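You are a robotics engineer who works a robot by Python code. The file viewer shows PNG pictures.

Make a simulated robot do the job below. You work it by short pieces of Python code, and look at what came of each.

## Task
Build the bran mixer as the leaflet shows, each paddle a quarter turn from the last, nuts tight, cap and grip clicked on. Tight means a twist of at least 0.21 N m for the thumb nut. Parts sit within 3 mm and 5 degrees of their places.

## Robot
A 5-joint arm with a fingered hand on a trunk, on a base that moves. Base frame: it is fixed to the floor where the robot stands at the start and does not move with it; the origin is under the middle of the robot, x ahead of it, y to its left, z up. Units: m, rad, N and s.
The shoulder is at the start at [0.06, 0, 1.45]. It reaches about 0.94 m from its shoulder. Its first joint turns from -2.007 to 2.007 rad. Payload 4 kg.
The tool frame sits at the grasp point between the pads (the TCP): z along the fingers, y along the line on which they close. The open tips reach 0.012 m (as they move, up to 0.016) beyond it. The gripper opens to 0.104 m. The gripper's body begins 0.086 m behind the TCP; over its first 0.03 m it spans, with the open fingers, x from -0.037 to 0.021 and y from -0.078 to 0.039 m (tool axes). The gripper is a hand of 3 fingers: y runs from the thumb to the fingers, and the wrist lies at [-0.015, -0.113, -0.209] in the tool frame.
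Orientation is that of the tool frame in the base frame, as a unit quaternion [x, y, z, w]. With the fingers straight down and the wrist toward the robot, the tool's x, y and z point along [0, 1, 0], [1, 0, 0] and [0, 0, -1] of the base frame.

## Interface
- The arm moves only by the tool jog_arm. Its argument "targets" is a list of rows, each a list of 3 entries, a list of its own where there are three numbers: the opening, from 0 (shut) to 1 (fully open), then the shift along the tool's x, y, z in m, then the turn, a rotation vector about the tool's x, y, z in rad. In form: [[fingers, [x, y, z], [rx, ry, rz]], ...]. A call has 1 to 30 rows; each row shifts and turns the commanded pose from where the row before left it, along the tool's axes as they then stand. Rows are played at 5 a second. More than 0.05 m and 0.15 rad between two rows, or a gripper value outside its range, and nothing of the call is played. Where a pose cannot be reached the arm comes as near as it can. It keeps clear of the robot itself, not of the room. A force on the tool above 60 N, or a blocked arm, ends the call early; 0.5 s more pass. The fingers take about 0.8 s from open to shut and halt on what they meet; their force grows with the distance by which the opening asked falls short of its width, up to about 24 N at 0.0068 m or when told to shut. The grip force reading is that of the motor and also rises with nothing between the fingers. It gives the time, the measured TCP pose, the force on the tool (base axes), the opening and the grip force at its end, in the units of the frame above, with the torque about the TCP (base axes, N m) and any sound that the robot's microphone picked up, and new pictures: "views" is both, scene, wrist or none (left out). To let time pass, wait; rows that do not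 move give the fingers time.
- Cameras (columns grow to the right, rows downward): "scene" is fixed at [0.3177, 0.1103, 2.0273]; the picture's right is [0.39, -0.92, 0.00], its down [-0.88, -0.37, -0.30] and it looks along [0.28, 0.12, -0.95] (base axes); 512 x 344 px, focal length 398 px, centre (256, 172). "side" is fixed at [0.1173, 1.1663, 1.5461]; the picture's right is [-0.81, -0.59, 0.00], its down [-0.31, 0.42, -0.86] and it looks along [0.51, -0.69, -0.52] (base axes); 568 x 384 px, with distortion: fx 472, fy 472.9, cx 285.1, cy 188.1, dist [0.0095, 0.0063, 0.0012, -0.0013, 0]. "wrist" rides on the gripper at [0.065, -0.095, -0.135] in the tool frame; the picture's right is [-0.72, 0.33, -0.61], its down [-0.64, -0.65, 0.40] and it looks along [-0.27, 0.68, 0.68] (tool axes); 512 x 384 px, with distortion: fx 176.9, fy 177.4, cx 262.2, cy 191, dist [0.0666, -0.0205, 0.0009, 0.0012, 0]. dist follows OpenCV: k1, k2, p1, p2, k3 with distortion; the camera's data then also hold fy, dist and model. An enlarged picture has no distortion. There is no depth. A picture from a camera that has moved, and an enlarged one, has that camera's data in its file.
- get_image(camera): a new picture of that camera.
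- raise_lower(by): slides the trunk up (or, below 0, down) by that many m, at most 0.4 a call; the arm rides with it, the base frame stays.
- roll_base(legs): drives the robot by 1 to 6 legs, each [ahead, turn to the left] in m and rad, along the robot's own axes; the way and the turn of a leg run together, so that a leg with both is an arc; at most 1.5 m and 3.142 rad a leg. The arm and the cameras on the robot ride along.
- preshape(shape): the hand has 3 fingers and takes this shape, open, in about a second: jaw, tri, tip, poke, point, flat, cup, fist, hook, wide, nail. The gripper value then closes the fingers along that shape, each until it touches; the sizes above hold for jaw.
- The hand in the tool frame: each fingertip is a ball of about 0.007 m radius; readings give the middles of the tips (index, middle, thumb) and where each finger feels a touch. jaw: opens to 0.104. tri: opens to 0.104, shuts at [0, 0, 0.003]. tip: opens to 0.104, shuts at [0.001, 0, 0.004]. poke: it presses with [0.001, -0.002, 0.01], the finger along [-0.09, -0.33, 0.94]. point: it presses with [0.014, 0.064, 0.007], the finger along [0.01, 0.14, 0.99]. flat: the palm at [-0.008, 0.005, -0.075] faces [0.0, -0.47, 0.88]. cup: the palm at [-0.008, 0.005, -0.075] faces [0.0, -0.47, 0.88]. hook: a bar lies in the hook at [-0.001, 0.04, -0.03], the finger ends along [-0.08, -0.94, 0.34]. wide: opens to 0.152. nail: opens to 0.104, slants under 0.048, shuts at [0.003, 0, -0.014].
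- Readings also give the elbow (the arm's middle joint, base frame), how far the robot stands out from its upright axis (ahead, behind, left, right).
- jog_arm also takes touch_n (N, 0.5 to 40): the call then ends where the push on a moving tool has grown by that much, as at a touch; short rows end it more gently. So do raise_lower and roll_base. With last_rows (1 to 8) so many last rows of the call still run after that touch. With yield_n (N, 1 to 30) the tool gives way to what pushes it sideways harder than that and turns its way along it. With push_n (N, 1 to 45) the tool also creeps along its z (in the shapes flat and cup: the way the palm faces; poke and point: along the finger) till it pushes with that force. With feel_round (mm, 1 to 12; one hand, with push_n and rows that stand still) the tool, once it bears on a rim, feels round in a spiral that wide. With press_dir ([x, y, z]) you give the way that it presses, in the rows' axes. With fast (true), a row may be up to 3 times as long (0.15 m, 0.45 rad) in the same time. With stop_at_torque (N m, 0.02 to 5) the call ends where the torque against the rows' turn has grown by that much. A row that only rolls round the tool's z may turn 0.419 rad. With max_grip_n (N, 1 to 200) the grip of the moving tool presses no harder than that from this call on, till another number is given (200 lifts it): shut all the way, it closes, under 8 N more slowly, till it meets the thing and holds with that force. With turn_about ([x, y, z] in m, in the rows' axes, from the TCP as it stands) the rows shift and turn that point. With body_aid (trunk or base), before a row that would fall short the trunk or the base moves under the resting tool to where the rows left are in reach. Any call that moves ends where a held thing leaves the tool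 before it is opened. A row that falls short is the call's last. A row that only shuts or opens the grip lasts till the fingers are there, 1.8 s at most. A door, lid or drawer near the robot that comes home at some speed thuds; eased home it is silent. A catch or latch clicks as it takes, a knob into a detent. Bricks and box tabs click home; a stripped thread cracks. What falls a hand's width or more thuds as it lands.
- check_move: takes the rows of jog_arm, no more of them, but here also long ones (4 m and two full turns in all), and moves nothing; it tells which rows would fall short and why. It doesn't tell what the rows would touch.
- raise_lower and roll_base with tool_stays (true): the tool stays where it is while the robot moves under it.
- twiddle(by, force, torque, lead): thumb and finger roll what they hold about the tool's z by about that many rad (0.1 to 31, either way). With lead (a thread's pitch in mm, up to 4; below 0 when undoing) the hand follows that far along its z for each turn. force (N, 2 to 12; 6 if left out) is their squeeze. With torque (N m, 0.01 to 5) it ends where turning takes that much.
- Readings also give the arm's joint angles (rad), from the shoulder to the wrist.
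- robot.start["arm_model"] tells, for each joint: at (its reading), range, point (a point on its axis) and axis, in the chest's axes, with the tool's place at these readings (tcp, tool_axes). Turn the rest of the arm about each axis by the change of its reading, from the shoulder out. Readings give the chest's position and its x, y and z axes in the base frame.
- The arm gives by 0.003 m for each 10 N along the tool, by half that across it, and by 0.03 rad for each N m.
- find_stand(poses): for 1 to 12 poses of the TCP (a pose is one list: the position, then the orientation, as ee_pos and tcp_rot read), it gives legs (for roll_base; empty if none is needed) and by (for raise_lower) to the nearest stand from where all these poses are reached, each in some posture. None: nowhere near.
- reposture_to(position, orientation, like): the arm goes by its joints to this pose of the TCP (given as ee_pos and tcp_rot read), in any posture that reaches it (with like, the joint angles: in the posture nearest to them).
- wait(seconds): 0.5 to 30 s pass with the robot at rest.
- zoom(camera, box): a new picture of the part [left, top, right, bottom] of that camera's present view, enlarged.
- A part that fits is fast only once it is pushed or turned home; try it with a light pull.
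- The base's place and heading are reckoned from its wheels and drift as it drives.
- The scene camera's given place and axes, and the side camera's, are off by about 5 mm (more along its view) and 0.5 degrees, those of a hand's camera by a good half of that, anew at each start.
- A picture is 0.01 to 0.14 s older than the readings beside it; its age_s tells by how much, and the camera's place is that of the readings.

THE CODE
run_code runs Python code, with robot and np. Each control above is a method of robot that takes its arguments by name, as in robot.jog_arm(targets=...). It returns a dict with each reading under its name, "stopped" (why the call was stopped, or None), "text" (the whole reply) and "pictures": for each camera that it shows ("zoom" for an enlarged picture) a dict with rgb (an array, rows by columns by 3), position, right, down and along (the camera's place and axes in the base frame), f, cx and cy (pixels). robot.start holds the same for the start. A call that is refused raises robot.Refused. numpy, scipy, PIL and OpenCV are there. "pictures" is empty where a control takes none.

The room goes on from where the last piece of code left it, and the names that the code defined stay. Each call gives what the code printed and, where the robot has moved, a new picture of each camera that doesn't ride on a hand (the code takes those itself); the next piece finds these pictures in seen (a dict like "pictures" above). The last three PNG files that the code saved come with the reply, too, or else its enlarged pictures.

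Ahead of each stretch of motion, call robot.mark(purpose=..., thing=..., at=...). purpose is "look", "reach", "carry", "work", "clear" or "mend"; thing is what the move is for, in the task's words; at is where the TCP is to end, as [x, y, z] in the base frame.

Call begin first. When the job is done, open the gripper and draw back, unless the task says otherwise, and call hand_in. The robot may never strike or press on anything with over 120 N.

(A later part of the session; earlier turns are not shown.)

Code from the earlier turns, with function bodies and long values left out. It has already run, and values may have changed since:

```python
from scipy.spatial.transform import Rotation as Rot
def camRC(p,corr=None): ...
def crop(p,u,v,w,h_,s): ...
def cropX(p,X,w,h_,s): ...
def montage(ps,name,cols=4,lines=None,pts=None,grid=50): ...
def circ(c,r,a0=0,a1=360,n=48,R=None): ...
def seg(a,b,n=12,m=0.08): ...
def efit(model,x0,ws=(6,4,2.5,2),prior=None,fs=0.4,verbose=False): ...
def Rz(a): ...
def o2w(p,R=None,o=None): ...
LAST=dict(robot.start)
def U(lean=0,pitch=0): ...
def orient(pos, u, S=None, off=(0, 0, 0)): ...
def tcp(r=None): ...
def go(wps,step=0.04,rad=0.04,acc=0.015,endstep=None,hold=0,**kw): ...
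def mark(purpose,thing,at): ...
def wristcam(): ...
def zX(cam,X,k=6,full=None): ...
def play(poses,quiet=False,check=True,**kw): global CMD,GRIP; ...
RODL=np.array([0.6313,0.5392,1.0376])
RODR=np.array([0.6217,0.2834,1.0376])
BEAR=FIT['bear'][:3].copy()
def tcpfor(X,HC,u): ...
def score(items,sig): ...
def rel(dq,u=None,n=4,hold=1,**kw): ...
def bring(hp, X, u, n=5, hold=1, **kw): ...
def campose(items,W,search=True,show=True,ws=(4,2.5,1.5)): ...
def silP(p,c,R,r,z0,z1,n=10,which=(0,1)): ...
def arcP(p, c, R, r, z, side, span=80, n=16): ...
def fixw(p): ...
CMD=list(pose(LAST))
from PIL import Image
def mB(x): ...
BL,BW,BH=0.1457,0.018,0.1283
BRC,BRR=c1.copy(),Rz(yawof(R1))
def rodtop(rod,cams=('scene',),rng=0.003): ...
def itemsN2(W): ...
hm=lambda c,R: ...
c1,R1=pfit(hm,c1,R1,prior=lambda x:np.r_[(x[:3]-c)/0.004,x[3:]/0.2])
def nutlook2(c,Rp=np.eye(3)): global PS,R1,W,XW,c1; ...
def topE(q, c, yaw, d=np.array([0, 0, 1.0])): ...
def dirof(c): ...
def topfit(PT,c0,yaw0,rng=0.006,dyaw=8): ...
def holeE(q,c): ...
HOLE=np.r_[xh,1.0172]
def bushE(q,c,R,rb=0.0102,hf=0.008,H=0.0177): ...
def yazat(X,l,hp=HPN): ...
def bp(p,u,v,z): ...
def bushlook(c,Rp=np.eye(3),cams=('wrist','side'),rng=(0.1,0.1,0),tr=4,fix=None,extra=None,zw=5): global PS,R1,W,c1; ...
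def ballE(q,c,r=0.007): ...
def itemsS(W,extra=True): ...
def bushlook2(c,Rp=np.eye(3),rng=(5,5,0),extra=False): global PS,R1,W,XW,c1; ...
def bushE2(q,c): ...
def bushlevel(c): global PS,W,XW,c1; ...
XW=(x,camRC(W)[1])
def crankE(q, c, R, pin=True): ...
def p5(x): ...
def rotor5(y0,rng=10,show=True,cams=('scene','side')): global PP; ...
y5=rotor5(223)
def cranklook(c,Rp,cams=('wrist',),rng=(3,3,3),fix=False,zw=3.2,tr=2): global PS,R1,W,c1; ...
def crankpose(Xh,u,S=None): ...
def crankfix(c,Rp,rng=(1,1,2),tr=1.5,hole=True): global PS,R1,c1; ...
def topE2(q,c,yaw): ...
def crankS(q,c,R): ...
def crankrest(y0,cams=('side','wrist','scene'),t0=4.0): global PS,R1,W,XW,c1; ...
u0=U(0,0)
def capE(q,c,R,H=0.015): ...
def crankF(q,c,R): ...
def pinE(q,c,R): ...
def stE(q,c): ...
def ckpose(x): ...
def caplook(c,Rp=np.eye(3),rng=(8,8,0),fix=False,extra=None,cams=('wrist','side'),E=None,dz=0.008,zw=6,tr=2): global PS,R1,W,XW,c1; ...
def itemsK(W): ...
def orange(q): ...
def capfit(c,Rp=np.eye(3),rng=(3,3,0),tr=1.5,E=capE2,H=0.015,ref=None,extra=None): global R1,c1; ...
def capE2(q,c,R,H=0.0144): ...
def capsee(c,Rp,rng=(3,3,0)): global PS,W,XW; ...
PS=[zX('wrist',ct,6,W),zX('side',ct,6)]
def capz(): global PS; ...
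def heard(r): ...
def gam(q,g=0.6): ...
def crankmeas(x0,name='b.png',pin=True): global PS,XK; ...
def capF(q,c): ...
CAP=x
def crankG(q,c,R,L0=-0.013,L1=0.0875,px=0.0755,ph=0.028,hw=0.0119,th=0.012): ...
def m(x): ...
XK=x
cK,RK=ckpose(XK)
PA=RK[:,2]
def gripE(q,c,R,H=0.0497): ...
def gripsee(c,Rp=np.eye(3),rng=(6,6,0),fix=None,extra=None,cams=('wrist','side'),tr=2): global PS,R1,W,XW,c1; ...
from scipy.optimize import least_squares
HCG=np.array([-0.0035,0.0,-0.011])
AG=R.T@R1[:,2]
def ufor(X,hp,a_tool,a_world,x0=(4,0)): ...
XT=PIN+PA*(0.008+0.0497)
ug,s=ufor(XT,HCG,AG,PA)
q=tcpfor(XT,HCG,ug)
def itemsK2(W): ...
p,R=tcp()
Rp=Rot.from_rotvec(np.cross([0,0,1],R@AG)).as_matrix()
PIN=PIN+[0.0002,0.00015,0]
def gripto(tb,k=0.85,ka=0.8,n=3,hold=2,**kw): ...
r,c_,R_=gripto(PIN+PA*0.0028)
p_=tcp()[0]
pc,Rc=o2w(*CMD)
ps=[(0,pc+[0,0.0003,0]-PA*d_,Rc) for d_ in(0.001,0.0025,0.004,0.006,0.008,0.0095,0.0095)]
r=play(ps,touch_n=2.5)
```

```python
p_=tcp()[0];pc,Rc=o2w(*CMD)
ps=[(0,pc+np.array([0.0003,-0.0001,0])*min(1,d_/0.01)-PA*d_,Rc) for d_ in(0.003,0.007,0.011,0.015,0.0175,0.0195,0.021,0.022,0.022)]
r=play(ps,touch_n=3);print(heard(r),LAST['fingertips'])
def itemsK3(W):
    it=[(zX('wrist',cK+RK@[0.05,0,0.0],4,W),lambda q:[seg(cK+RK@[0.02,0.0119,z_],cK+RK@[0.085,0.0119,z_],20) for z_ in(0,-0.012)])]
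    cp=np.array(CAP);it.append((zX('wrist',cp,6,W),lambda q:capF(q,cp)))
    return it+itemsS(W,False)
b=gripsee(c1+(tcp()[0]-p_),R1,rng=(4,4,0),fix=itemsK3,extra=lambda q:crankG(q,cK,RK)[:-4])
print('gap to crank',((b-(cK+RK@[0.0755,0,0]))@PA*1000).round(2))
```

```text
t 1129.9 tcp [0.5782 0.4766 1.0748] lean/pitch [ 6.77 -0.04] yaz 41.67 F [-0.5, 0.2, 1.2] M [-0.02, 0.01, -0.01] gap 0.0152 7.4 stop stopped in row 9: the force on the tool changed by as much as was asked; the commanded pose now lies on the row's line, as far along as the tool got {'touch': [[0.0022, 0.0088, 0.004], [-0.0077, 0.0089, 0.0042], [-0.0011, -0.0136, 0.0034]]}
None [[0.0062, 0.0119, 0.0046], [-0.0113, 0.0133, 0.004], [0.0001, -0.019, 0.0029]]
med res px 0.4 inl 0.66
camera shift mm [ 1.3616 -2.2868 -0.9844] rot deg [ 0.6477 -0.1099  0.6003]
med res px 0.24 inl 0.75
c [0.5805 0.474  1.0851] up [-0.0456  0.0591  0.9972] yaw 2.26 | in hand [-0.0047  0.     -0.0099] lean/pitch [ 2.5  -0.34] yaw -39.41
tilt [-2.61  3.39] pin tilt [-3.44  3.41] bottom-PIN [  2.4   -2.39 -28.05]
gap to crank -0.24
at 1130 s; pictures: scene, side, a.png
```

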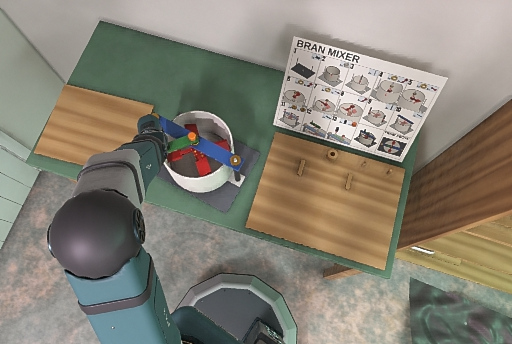

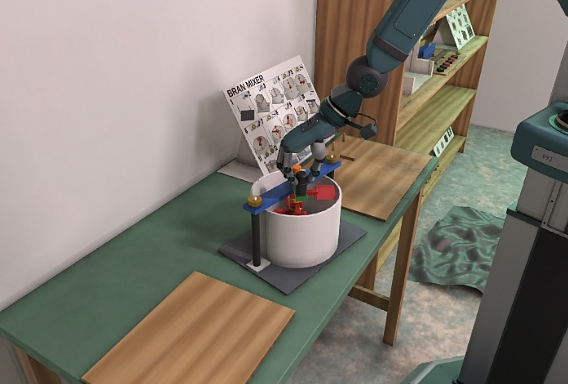

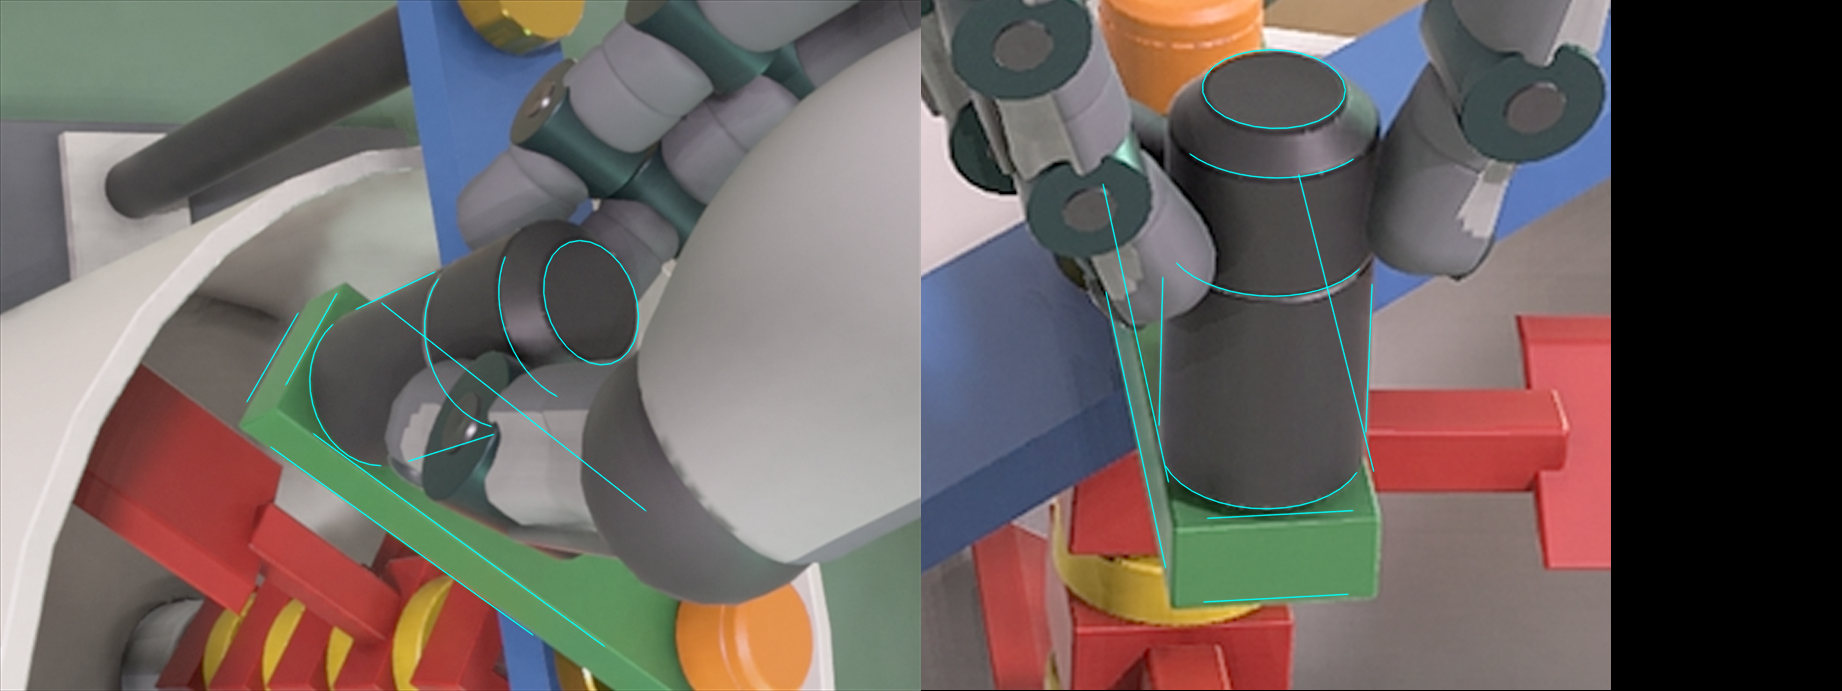

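```python
mark('work','grip',tcp()[0]-PA*0.004)
def pushrows(ds,tn,**kw):
    pc,Rc=o2w(*CMD);r=play([(0,pc-PA*d_,Rc) for d_ in ds],touch_n=tn,check=False,**kw);print('heard',heard(r),'mean',r.get('mean force'));return r
r=pushrows([0.0012,0.0024,0.0036,0.0036,0.0036],7,max_grip_n=13)
sd=zX('side',cK+RK@[0.04,0,0.01],6);W=wristcam();w=zX('wrist',cK+RK@[0.04,0,0.01],3.5,W)
montage([gam(crop(w,256,192,512,384,1.8),0.7),gam(cropX(sd,cK+RK@[0.05,0,0.015],230,280,2.6),0.7)],'a.png',cols=2,grid=0,lines={1:crankG(sd,cK,RK)[:-4]+capF(sd,CAP)})
```

```text
t 1131.1 tcp [0.5789 0.4766 1.0707] lean/pitch [ 6.77 -0.04] yaz 41.67 F [-1.0, 0.8, 2.9] M [0.01, -0.02, 0.0] gap 0.0154 13.0 stop None {'touch': [[0.004, 0.0082, 0.0043], [-0.0092, 0.0081, 0.0048], [-0.0009, -0.0131, 0.0031]]}
heard snap mean [-0.51, 0.92, 2.91]
at 1131 s; pictures: scene, side, a.png
```

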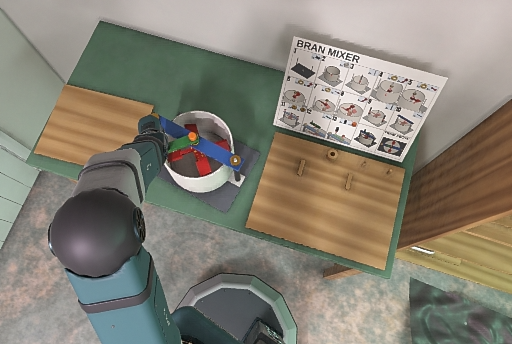

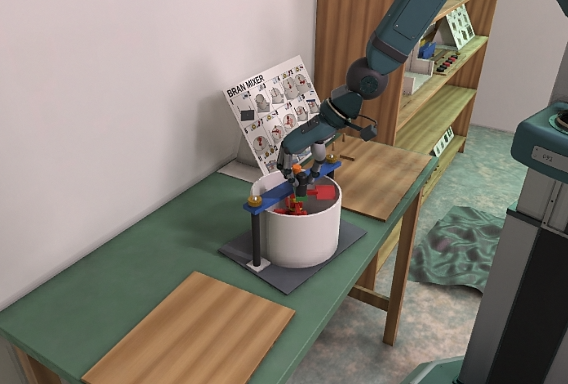

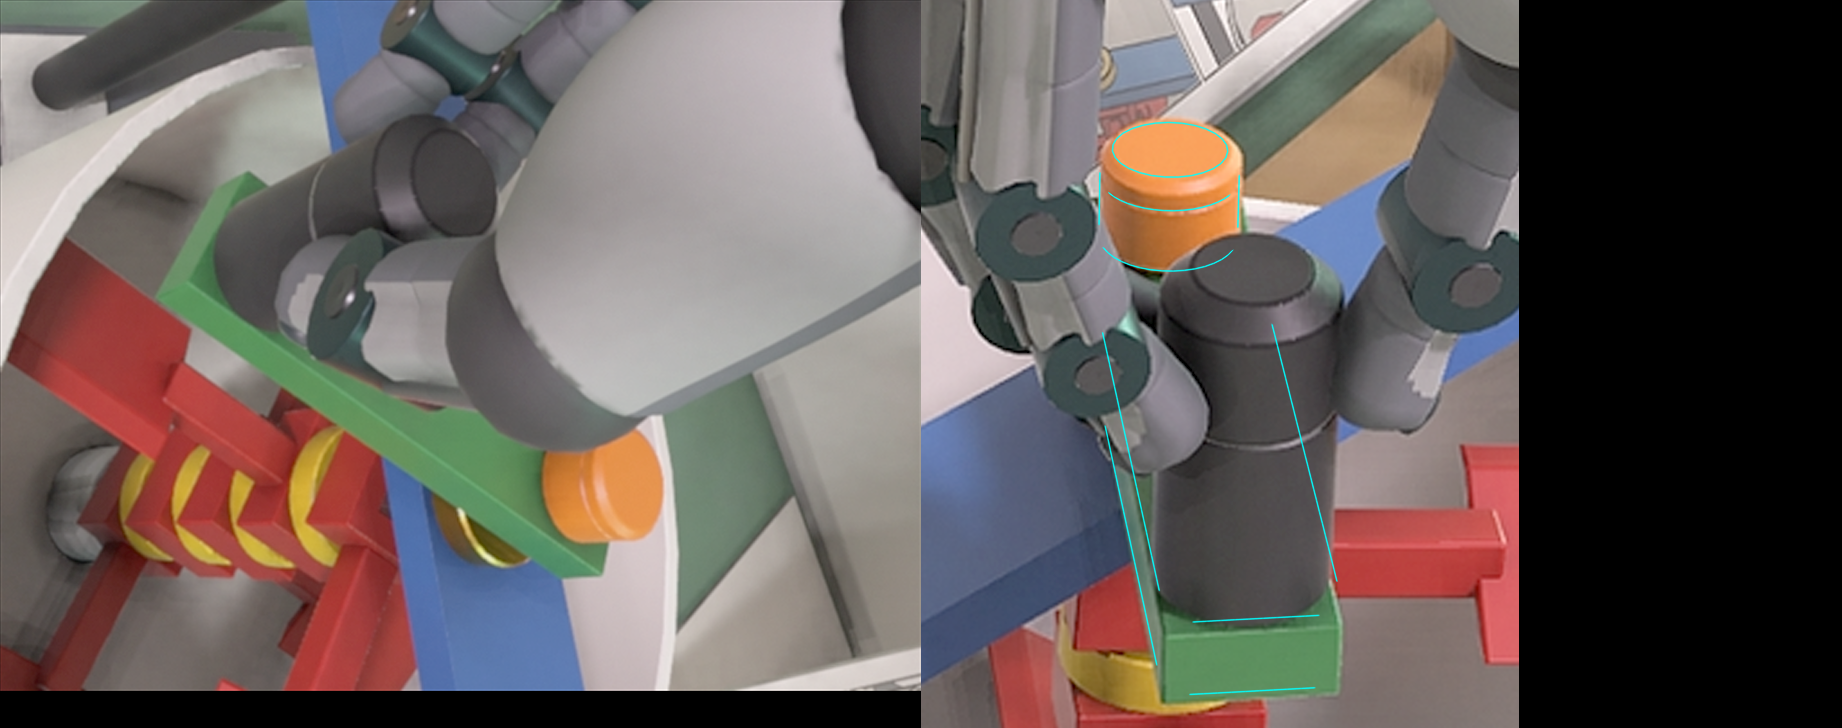

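```python
piv=cK-[0,0,0.006];YK=XK[3]
def gpt(t,yaw=None,h=0.041):return piv+Rz(YK if yaw is None else yaw)@Rot.from_euler('y',np.radians(t)).as_matrix()@[0.0755,0,h]
HG=np.array([-0.0028,-0.0008,0.0038])
pc,Rc=o2w(*CMD);X0=pc+Rc@HG;u_=Rc.T@[0,0,-1.];l0=np.degrees(np.arctan2(u_[0],u_[2]));f0=np.degrees(np.arcsin(u_[1]))
def gpose(t,dl):
    X=X0+[0,0,0.0012]+gpt(t)-gpt(5.6);R=orient(X,U(l0+dl,f0),None,HG);return (0,X-R@HG,R)
r=play([gpose(5.2,-0.2),gpose(4.2,-0.6)],max_grip_n=8,quiet=True)
r=play([gpose(t,(t-5.6)*0.45) for t in(3,1.5,0,-1.2,-2.4,-3.4,-4.2,-5,-5,-5)],touch_n=2.2);print(heard(r),r.get('mean force'))
sd=zX('side',cK+RK@[0.04,0,0.01],6);W=wristcam();w=zX('wrist',cK+RK@[0.04,0,0.01],3.5,W)
montage([gam(crop(w,256,192,512,384,1.8),0.7),gam(cropX(sd,cK+RK@[0.05,0,0.015],230,280,2.6),0.7)],'a.png',cols=2,grid=0,lines={1:crankG(sd,cK,RK)[:-4]+capF(sd,CAP)})
print(tcp()[0]+tcp()[1]@HG-X0)
```

```text
t 1134.1 tcp [0.5846 0.4712 1.0839] lean/pitch [2.05 0.2 ] yaz 34.23 F [-0.6, -0.7, -0.3] M [0.05, -0.05, 0.07] gap 0.0153 7.9 stop None {'touch': [[0.0033, 0.0088, 0.0042], [-0.0089, 0.0095, 0.0045], [-0.0006, -0.0135, 0.0029]]}
None [0.19, -0.02, -1.08]
[ 0.0056 -0.0051  0.0124]
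at 1134 s; pictures: scene, side, a.png
```

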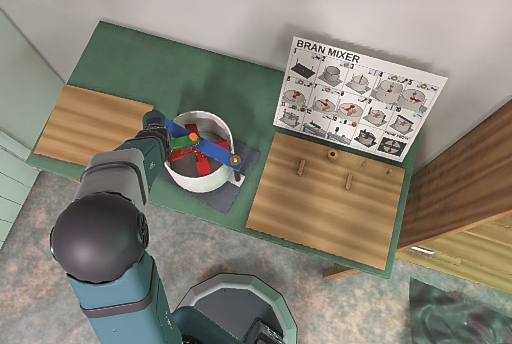

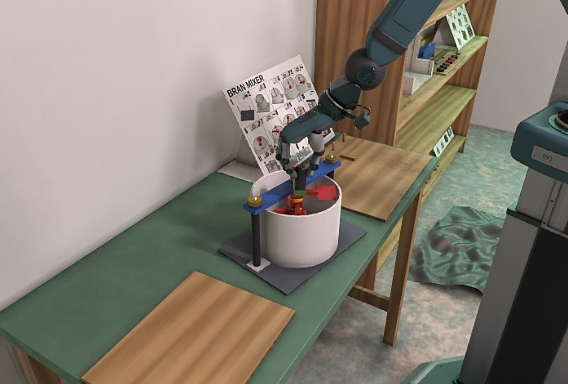

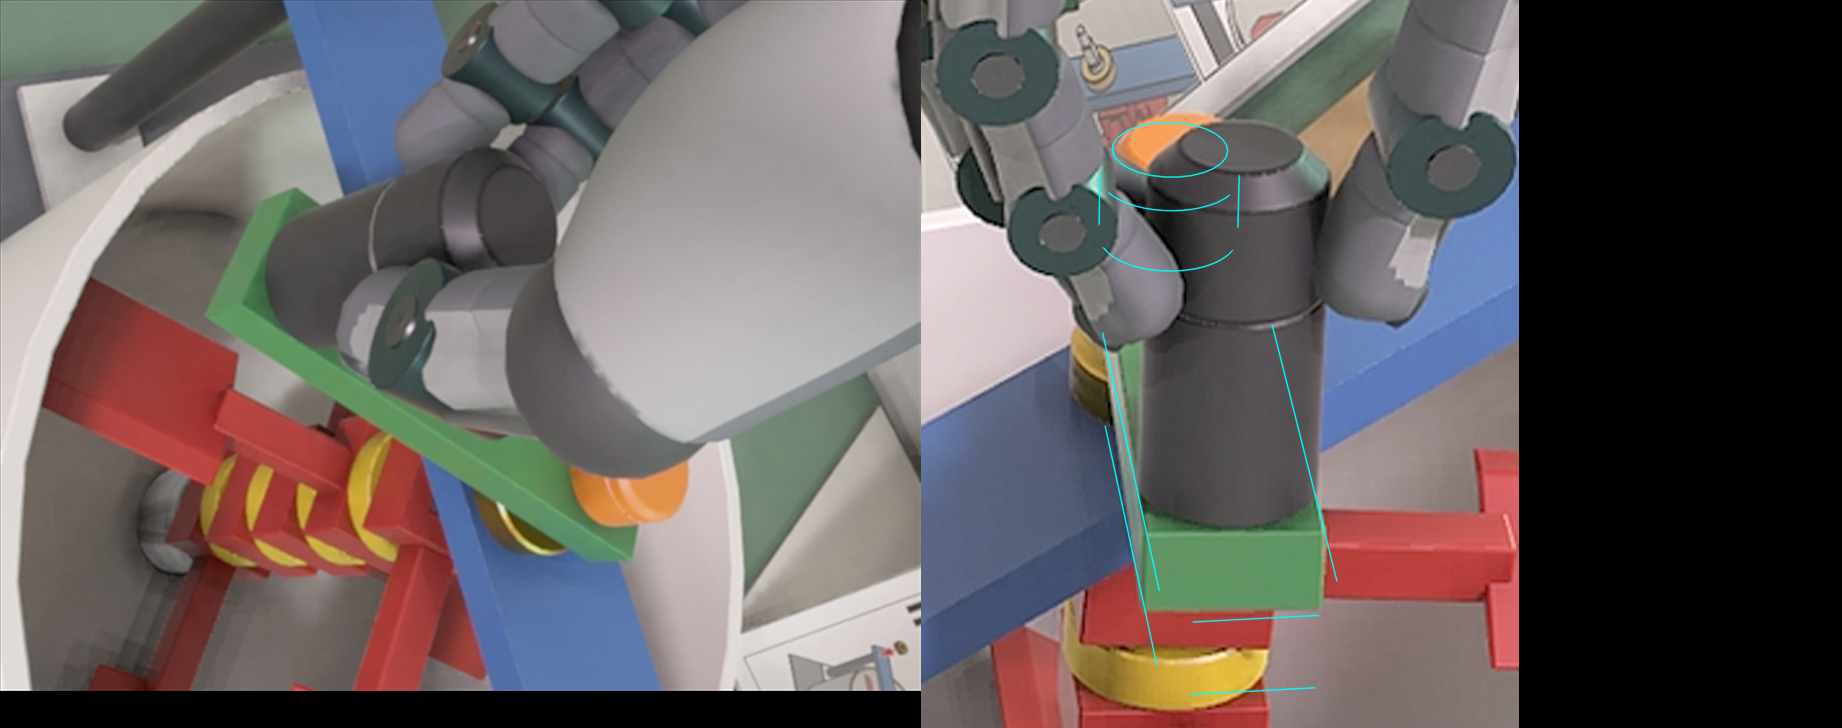

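```python
OFF=X0+[0,0,0.0012]-gpt(5.6);print(OFF*1000)
Rr=np.hypot(*(gpt(4.9)-HOLE)[:2]);ZG=gpt(4.9)[2];print(Rr,ZG)
def arcX(yaw):return np.r_[HOLE[:2]+Rr*np.array([np.cos(yaw),np.sin(yaw)]),ZG]+OFF
HG2=np.array([-0.0015,-0.0012,0.0038])
def arcposes(y0,y1,l_0,l_1,n,g=0.27):
    out=[]
    for t in np.linspace(0,1,n+1)[1:]:
        s=0.5-0.5*np.cos(np.pi*t);X=arcX(np.radians(y0+(y1-y0)*s));R=orient(X,U(l_0+(l_1-l_0)*s,0),None,HG2);out.append((g,X-R@HG2,R))
    return out
mark('work','crank',tcpfor(arcX(np.radians(84.2)),HG2,U(-4,0)))
dn=[gpose(t,(t-5.6)*0.45) for t in(-3,0,3,4.6)]
r=play(dn+[(0.27,*dn[-1][1:])],quiet=True)
r=play(arcposes(np.degrees(YK),87.0,l0-0.5,-4,14),touch_n=4);print(heard(r),LAST['fingertips'])
def rotorstate(y0,name='a.png'):
    global PS,XK2,y5
    c0=np.r_[HOLE[:2]+0.003*np.array([np.cos(np.radians(y0)),np.sin(np.radians(y0))]),1.0419];x0=np.array([*c0,np.radians(y0),np.radians(4.8),0]);c,R=ckpose(x0)
    PS=[zX('scene',c+R@[0.04,0,0],6),zX('side',c+R@[0.04,0,0],6)]
    def E(q,x):
        c,R=ckpose(x);P=lambda *v:c+R@np.array(v);v=(camRC(q)[1]-c)@R;s=np.sign(v[1])
        L=[seg(P(-0.012,s*0.0119,z_),P(0.086,s*0.0119,z_),30) for z_ in(0,-0.012)]+[seg(P(0.014,-s*0.0119,0),P(0.05,-s*0.0119,0),12)]
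        if v[0]>0.1:L+=[seg(P(0.0875,-0.01,z_),P(0.0875,0.01,z_),10) for z_ in(0,-0.012)]+[seg(P(0.0875,s_*0.0119,-0.001),P(0.0875,s_*0.0119,-0.011),6) for s_ in(1,-1)]
        else:L+=[seg(P(-0.013,-0.01,0),P(-0.013,0.01,0),10)]
        return L
    G=max((score([(q,np.concatenate(E(q,x0+[0,0,0,a,t,0])),1) for q in PS],1.5),a,t) for a in np.radians(np.arange(-10,10.1,0.7)) for t in np.radians([-1.5,-0.7,0,0.7,1.5]))
    x=efit(lambda x:[(q,Q) for q in PS for Q in E(q,x)],x0+[0,0,0,G[1],G[2],0],ws=(2,1.5),verbose=True,prior=lambda x:np.r_[(x[:3]-c0)/0.0015,x[5]/0.02]);XK2=x
    print('crank',x[:3].round(4),np.degrees(x[3:]).round(2))
    PS_=PS;y5=rotor5(np.degrees(x[3])+90,show=False)
    montage([crop(PS_[0],256,172,500,344,1.9),crop(PS_[1],284,192,500,344,1.9)],name,cols=2,grid=0,lines={i:E(q,x)+p5([np.radians(y5),0.9988,0.06]) for i,q in enumerate(PS_)})
rotorstate(88)
```

```text
[ 0.706  -1.0304 -0.5885]
0.08199188328632895 1.0704743492695803
t 1139.6 tcp [0.6416 0.4966 1.0721] lean/pitch [-3.98  0.38] yaz 24.79 F [-1.3, 0.5, 0.7] M [0.01, -0.03, 0.02] gap 0.0264 0.1 stop None {'touch': [None, None, [-0.0013, -0.0162, 0.0047]]}
None [[0.0055, 0.021, 0.0039], [-0.0115, 0.0223, 0.0037], [-0.0004, -0.0227, 0.0038]]
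med res px 0.2 inl 0.73
crank [0.6381 0.4168 1.0419] [90.19  3.42  2.26]
med res px 0.58 inl 0.58
paddle 5 181.71 0.999 2.96
at 1140 s; pictures: scene, side, a.png
```

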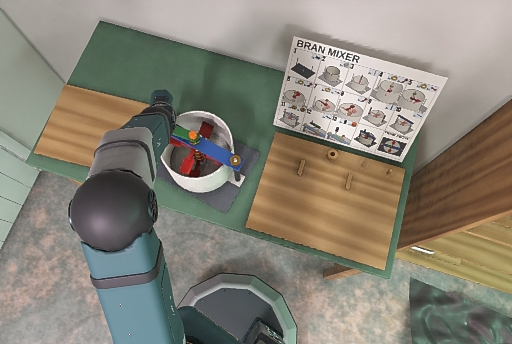

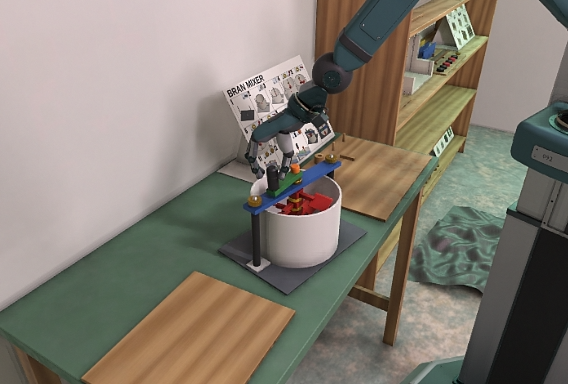

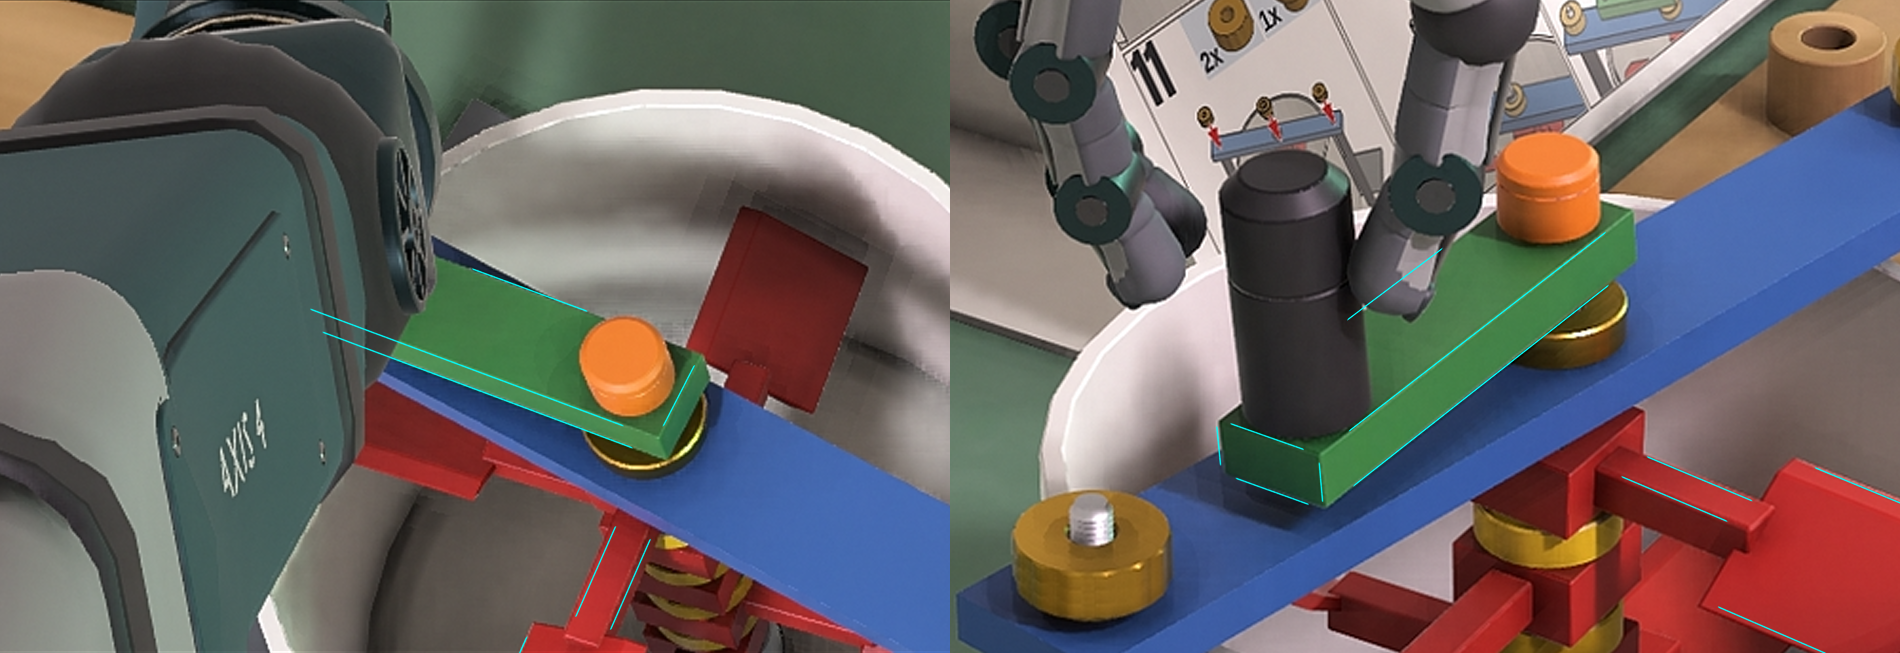

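```python
r=play(arcposes(87.0,81.8,-4,-5,4),touch_n=4);print(heard(r),LAST['fingertips'])
rotorstate(85)
Image.open('a.png').save('b.png')
```

```text
t 1140.8 tcp [0.6483 0.4959 1.0716] lean/pitch [-4.83  0.18] yaz 23.23 F [-0.8, 0.3, -0.7] M [-0.03, -0.01, 0.01] gap 0.0277 0.1 stop None {}
None [[0.0055, 0.021, 0.0039], [-0.0115, 0.0223, 0.0037], [-0.0001, -0.022, 0.0032]]
med res px 0.19 inl 0.77
crank [0.6381 0.4171 1.0418] [84.42  3.61  3.35]
med res px 0.53 inl 0.55
paddle 5 174.66 0.9983 2.43
at 1141 s; pictures: scene, side, a.png, b.png
```

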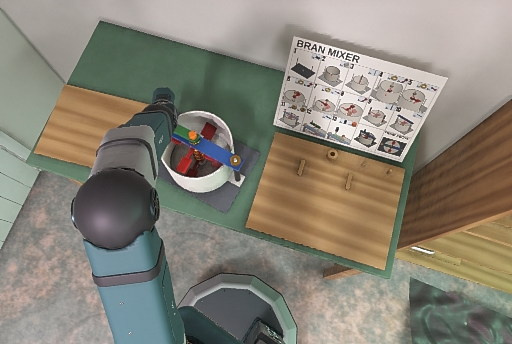

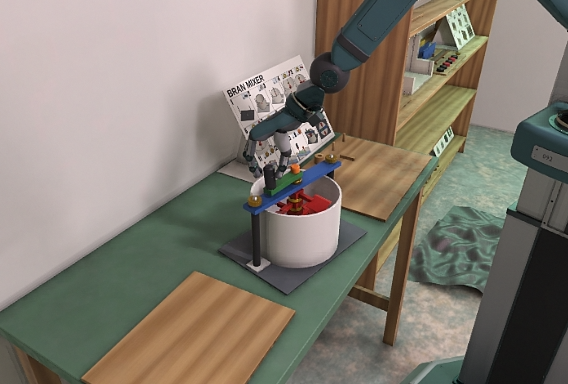

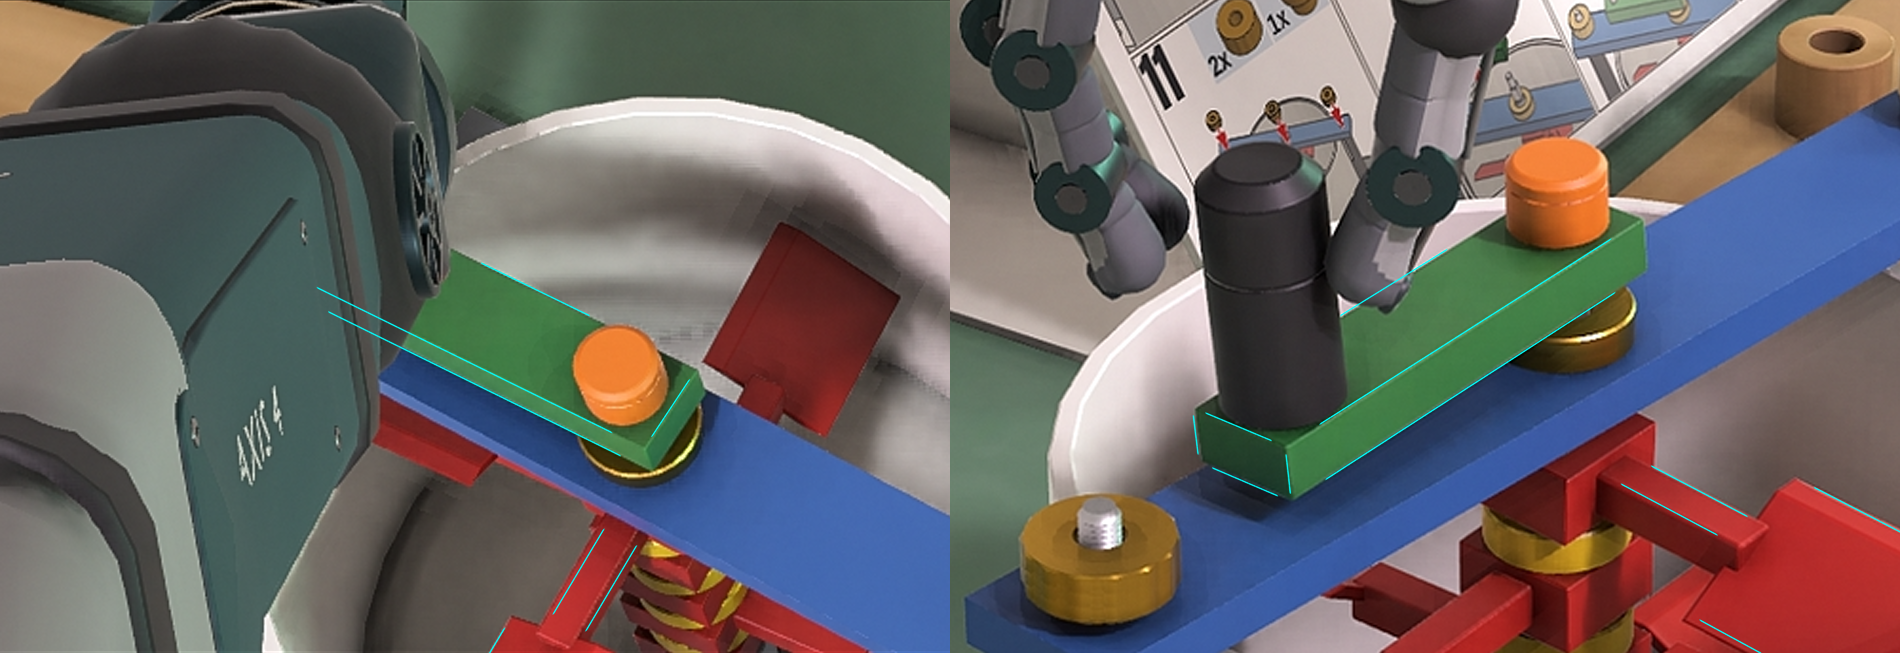

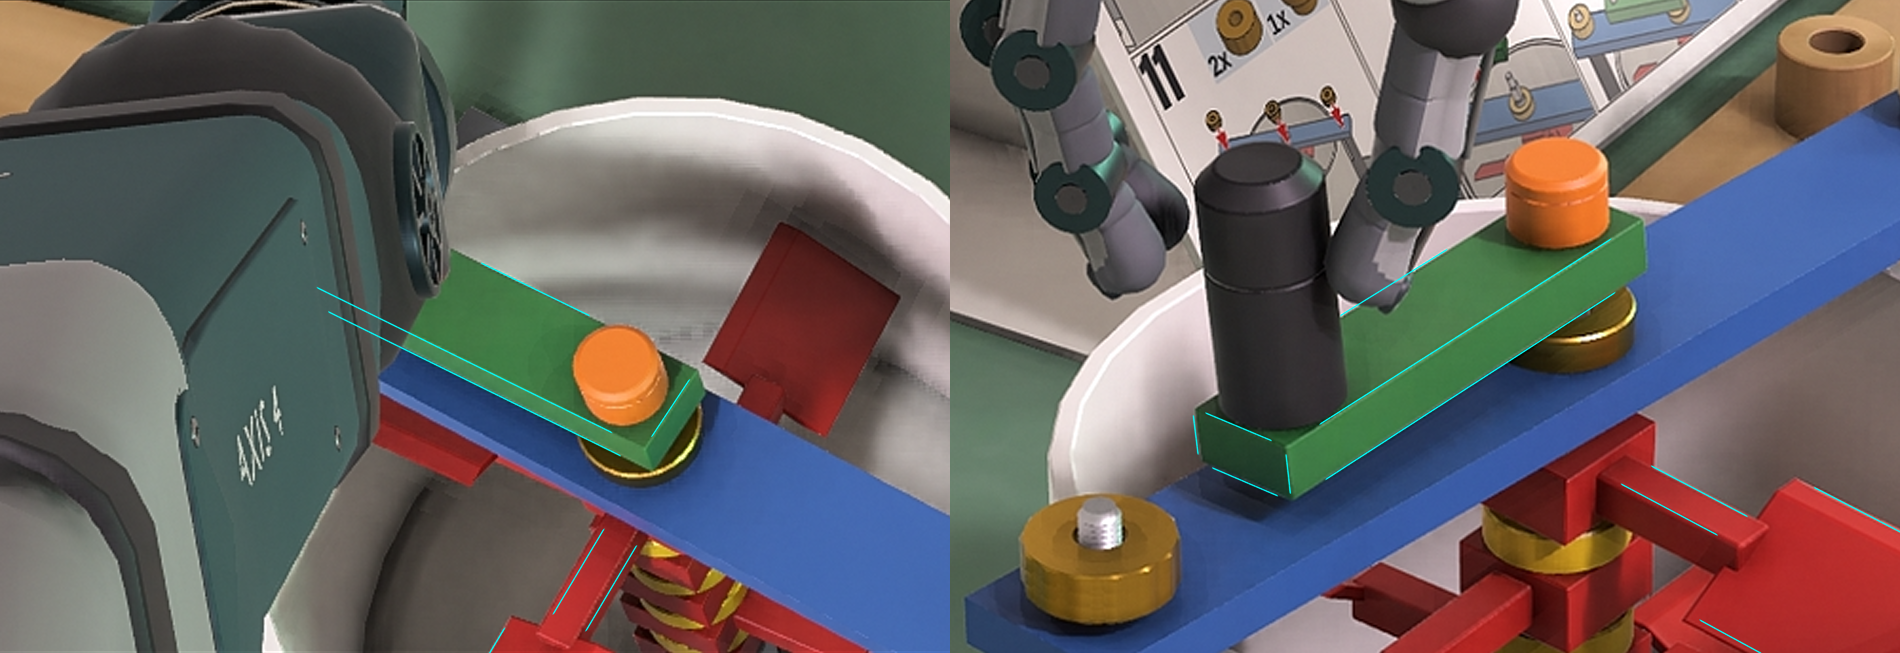

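```python
def itemsF(W):
    it=itemsS(W,False);P=lambda *v:BRC+BRR@np.array(v)
    it.append((zX('wrist',P(0.06,0.018,-0.005),3,W),lambda q:[seg(P(-0.02,BW,-0.01),P(0.135,BW,-0.01),30)]))
    return it
def finalsee(x0,wrist=True,name='a.png'):
    global W,XW,PS,XK2,CAP2,GT,GR
    c,R=ckpose(x0);m_=c+R@[0.045,0,0.012]
    PS=[zX('side',m_,6)]
    if wrist:
        W=wristcam();x=campose(itemsF(W),W,search=2,show=False);XW=(x,camRC(W)[1]);PS.append(fixw(zX('wrist',m_,2.6,W)))
    else:PS.append(zX('scene',m_,6))
    def E(q,x):
        c,R=ckpose(x);P=lambda *v:c+R@np.array(v);v=(camRC(q)[1]-c)@R;s=np.sign(v[1])
        L=[seg(P(-0.012,s*0.0119,z_),P(0.086,s*0.0119,z_),30) for z_ in(0,-0.012)]+[seg(P(0.014,-s*0.0119,0),P(0.045,-s*0.0119,0),12)]
        if v[0]>0.1:L+=[seg(P(0.0875,-0.01,z_),P(0.0875,0.01,z_),10) for z_ in(0,-0.012)]+[seg(P(0.0875,s_*0.0119,-0.001),P(0.0875,s_*0.0119,-0.011),6) for s_ in(1,-1)]
        elif q['cam']=='scene':L+=[seg(P(-0.013,-0.01,0),P(-0.013,0.01,0),10)]
        g=P(0.0755,0,x[6])
        return L+[circ(g,0.0080,n=28,R=R),arcP(q,g,R,0.0117,-0.0497,1,70),arcP(q,g,R,0.0119,-0.0200,1,60)]+silP(q,g,R,0.0119,-0.048,-0.024,14)
    x0=np.r_[x0[:6],0.0505]
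    x=efit(lambda x:[(q,Q) for q in PS for Q in E(q,x)],x0,ws=(3,2,1.5),verbose=True,prior=lambda x:np.r_[(x[:3]-x0[:3])/0.002,(x[6]-0.0505)/0.002]);XK2=x
    c,R=ckpose(x);print('crank',x[:3].round(4),'yaw/droop/roll',np.degrees(x[3:6]).round(2),'total',np.degrees(np.arccos(R[2,2])).round(2),'grip top above crank',x[6].round(4))
    c0=np.r_[x[:2]-0.0005*np.array([np.cos(x[3]),np.sin(x[3])]),1.0572]
    CAP2=efit(lambda y:[(q,Q) for q in PS for Q in capF(q,np.array(y))],c0,ws=(3,2,1.5),verbose=True);print('cap',CAP2.round(4))
    montage([gam(crop(q,q['rgb'].shape[1]/2,q['rgb'].shape[0]/2,500,344,1.9),0.75) for q in PS],name,cols=2,grid=0,lines={i:E(q,x)+capF(q,CAP2) for i,q in enumerate(PS)})
finalsee(XK2)
for rod in(RODL,RODR):
    t_,_=rodtop(rod,cams=('side','scene') if rod is RODR else ('side',));print(t_,rod)
```

```text
med res px 0.3 inl 0.78
camera shift mm [ 2.3891 -0.4405 -2.6248] rot deg [ 0.7697  0.1953 -0.1593]
med res px 0.27 inl 0.74
crank [0.6374 0.4168 1.0423] yaw/droop/roll [83.96  3.96  4.39] total 5.91 grip top above crank 0.0495
med res px 0.45 inl 0.66
cap [0.6357 0.4187 1.0591]
[0.6482 0.5421 1.0376] [0.6484 0.542  1.0376]
[0.6222 0.2871 1.0376] [0.6224 0.2874 1.0376]
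at 1141 s; pictures: a.png
```

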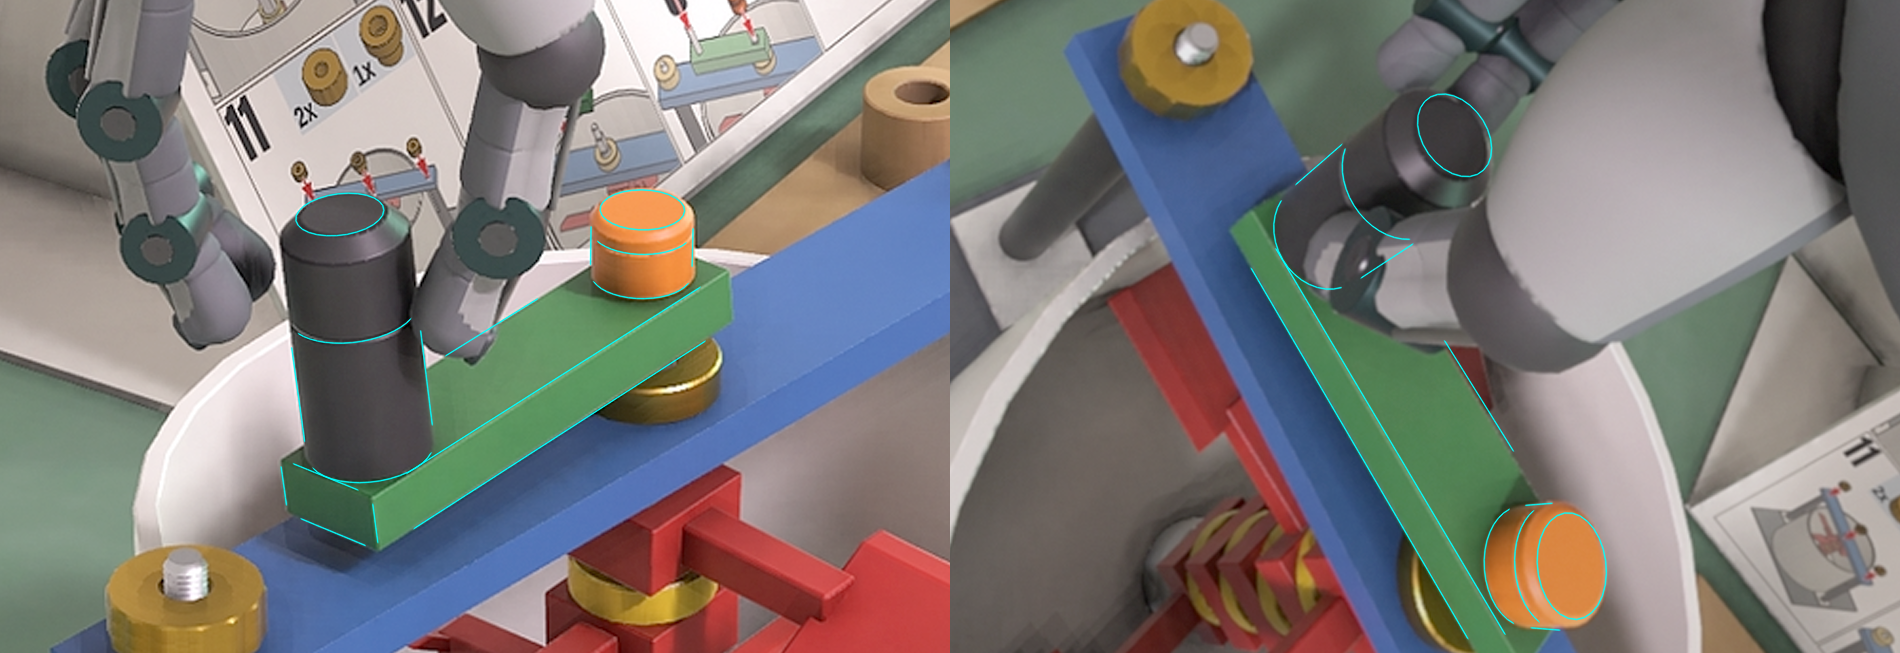

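```python
bk=np.array([np.cos(np.radians(174)),np.sin(np.radians(174)),0])
r=rel(bk*0.0035,n=2,hold=3);print(LAST['fingertips'])
finalsee(XK2)
```

```text
t 1141.8 tcp [0.6452 0.4958 1.0728] lean/pitch [-5.02  0.3 ] yaz 23.24 F [1.1, -0.7, -0.1] M [0.01, 0.02, -0.01] gap 0.0278 0.0 stop None {}
[[0.0055, 0.021, 0.0039], [-0.0115, 0.0223, 0.0037], [-0.0001, -0.022, 0.0032]]
med res px 0.31 inl 0.78
camera shift mm [ 3.2512 -1.0816 -2.5282] rot deg [ 0.8045  0.2991 -0.1622]
med res px 0.21 inl 0.82
crank [0.6372 0.4166 1.0426] yaw/droop/roll [85.02  5.1   4.37] total 6.71 grip top above crank 0.0506
med res px 0.41 inl 0.67
cap [0.6357 0.4185 1.0589]
at 1142 s; pictures: scene, side, a.png
```

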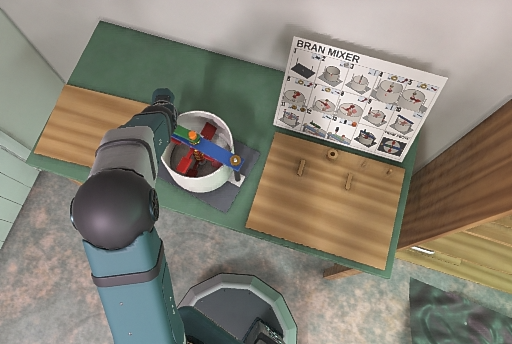

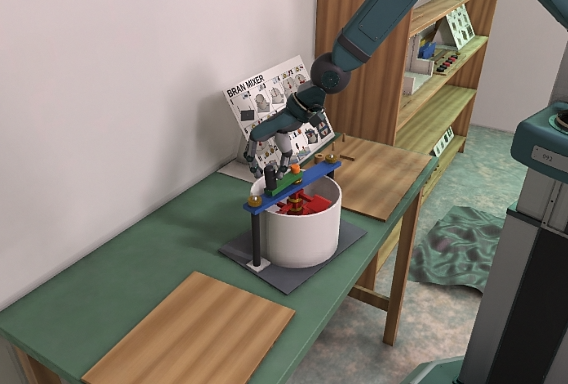

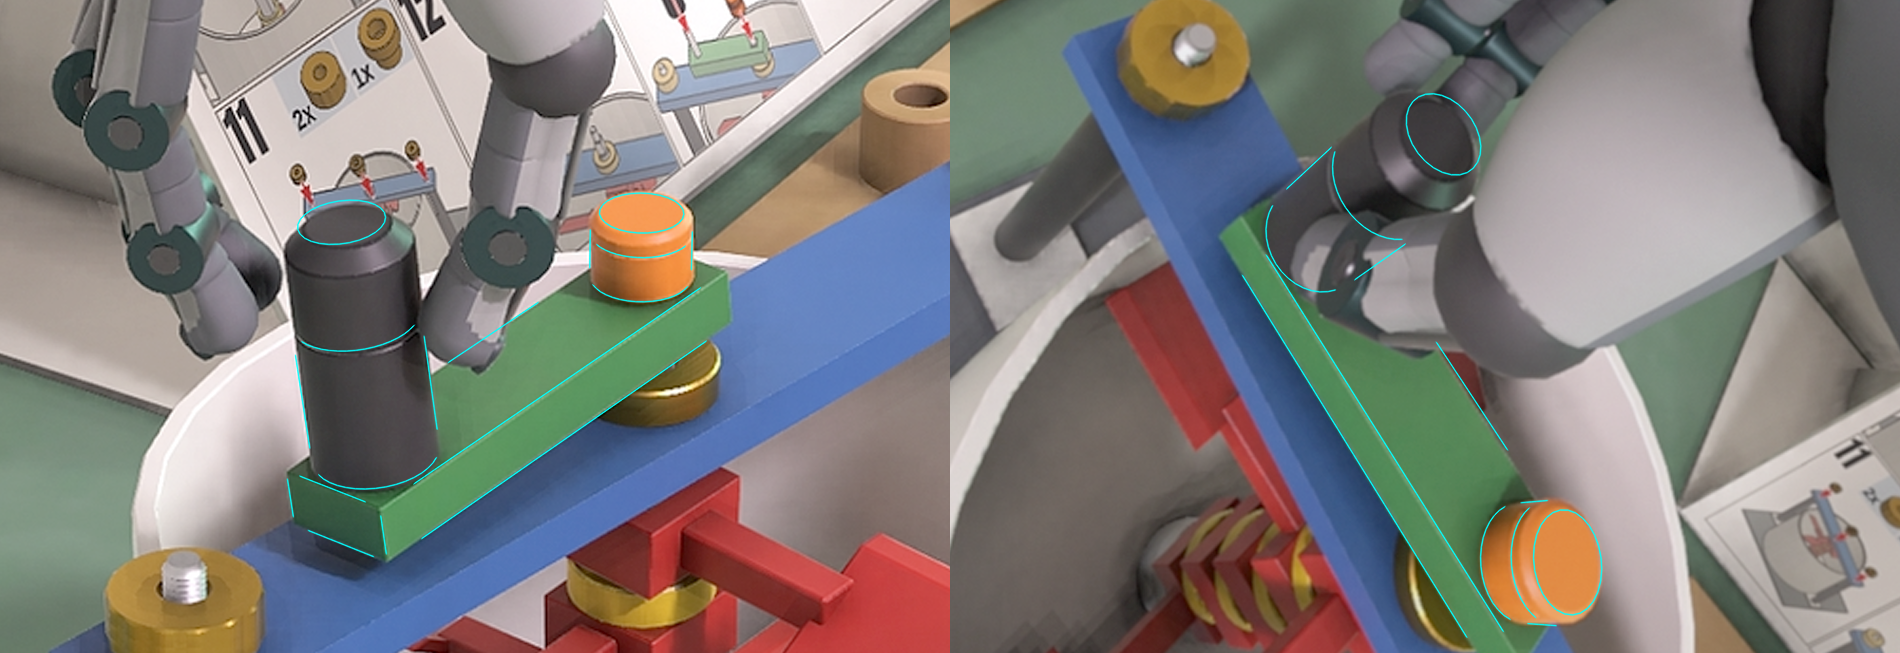

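```python
def capcheck(show='b.png'):
    P_=[zX('scene',np.array(CAP),6),zX('side',np.array(CAP),6)];g=np.arange(-0.003,0.0031,0.001)
    G=max((score([(q,np.concatenate(capF(q,np.array([0.6358+a,0.4155+b,1.0572+d]))),1) for q in P_],1.5),a,b,d) for a in g for b in g for d in(-0.001,0,0.001,0.002))
    y=efit(lambda y:[(q,Q) for q in P_ for Q in capF(q,np.array(y))],np.array([0.6358,0.4155,1.0572])+G[1:],ws=(2,1.5),verbose=True)
    montage([cropX(q,y-[0,0,0.012],150,140,5.5) for q in P_],show,cols=2,grid=0,lines={i:capF(q,y) for i,q in enumerate(P_)});print('cap',y.round(4),'shaft lean deg',np.degrees((y[:2]-BEAR[:2])/0.185).round(2));return y
CP=capcheck()
def gripfk():
    c,R=ckpose(XK2);p,Rt=tcp();zb=(p+Rt@HG)[2]
    x,C0=XW;Q=Rot.from_rotvec(x[3:]).as_matrix();un=lambda X:Q.T@(X-C0-x[:3])+C0
    a,b_=un(c+R@[0.0755,0,0]),un(c+R@[0.0755,0,0.05]);t=(zb-a[2])/(b_[2]-a[2]);G=a+(b_-a)*t
    print('grip axis at ball height, tool frame mm',(Rt.T@(G-p)*1000).round(2),'height on grip',round(t*50,1));return G,t*0.05
G,hG=gripfk()
```

```text
med res px 0.55 inl 0.58
cap [0.6373 0.4162 1.0573] shaft lean deg [0.62 0.48]
grip axis at ball height, tool frame mm [-2.13 -2.27  3.87] height on grip 29.8
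at 1142 s; pictures: b.png
```

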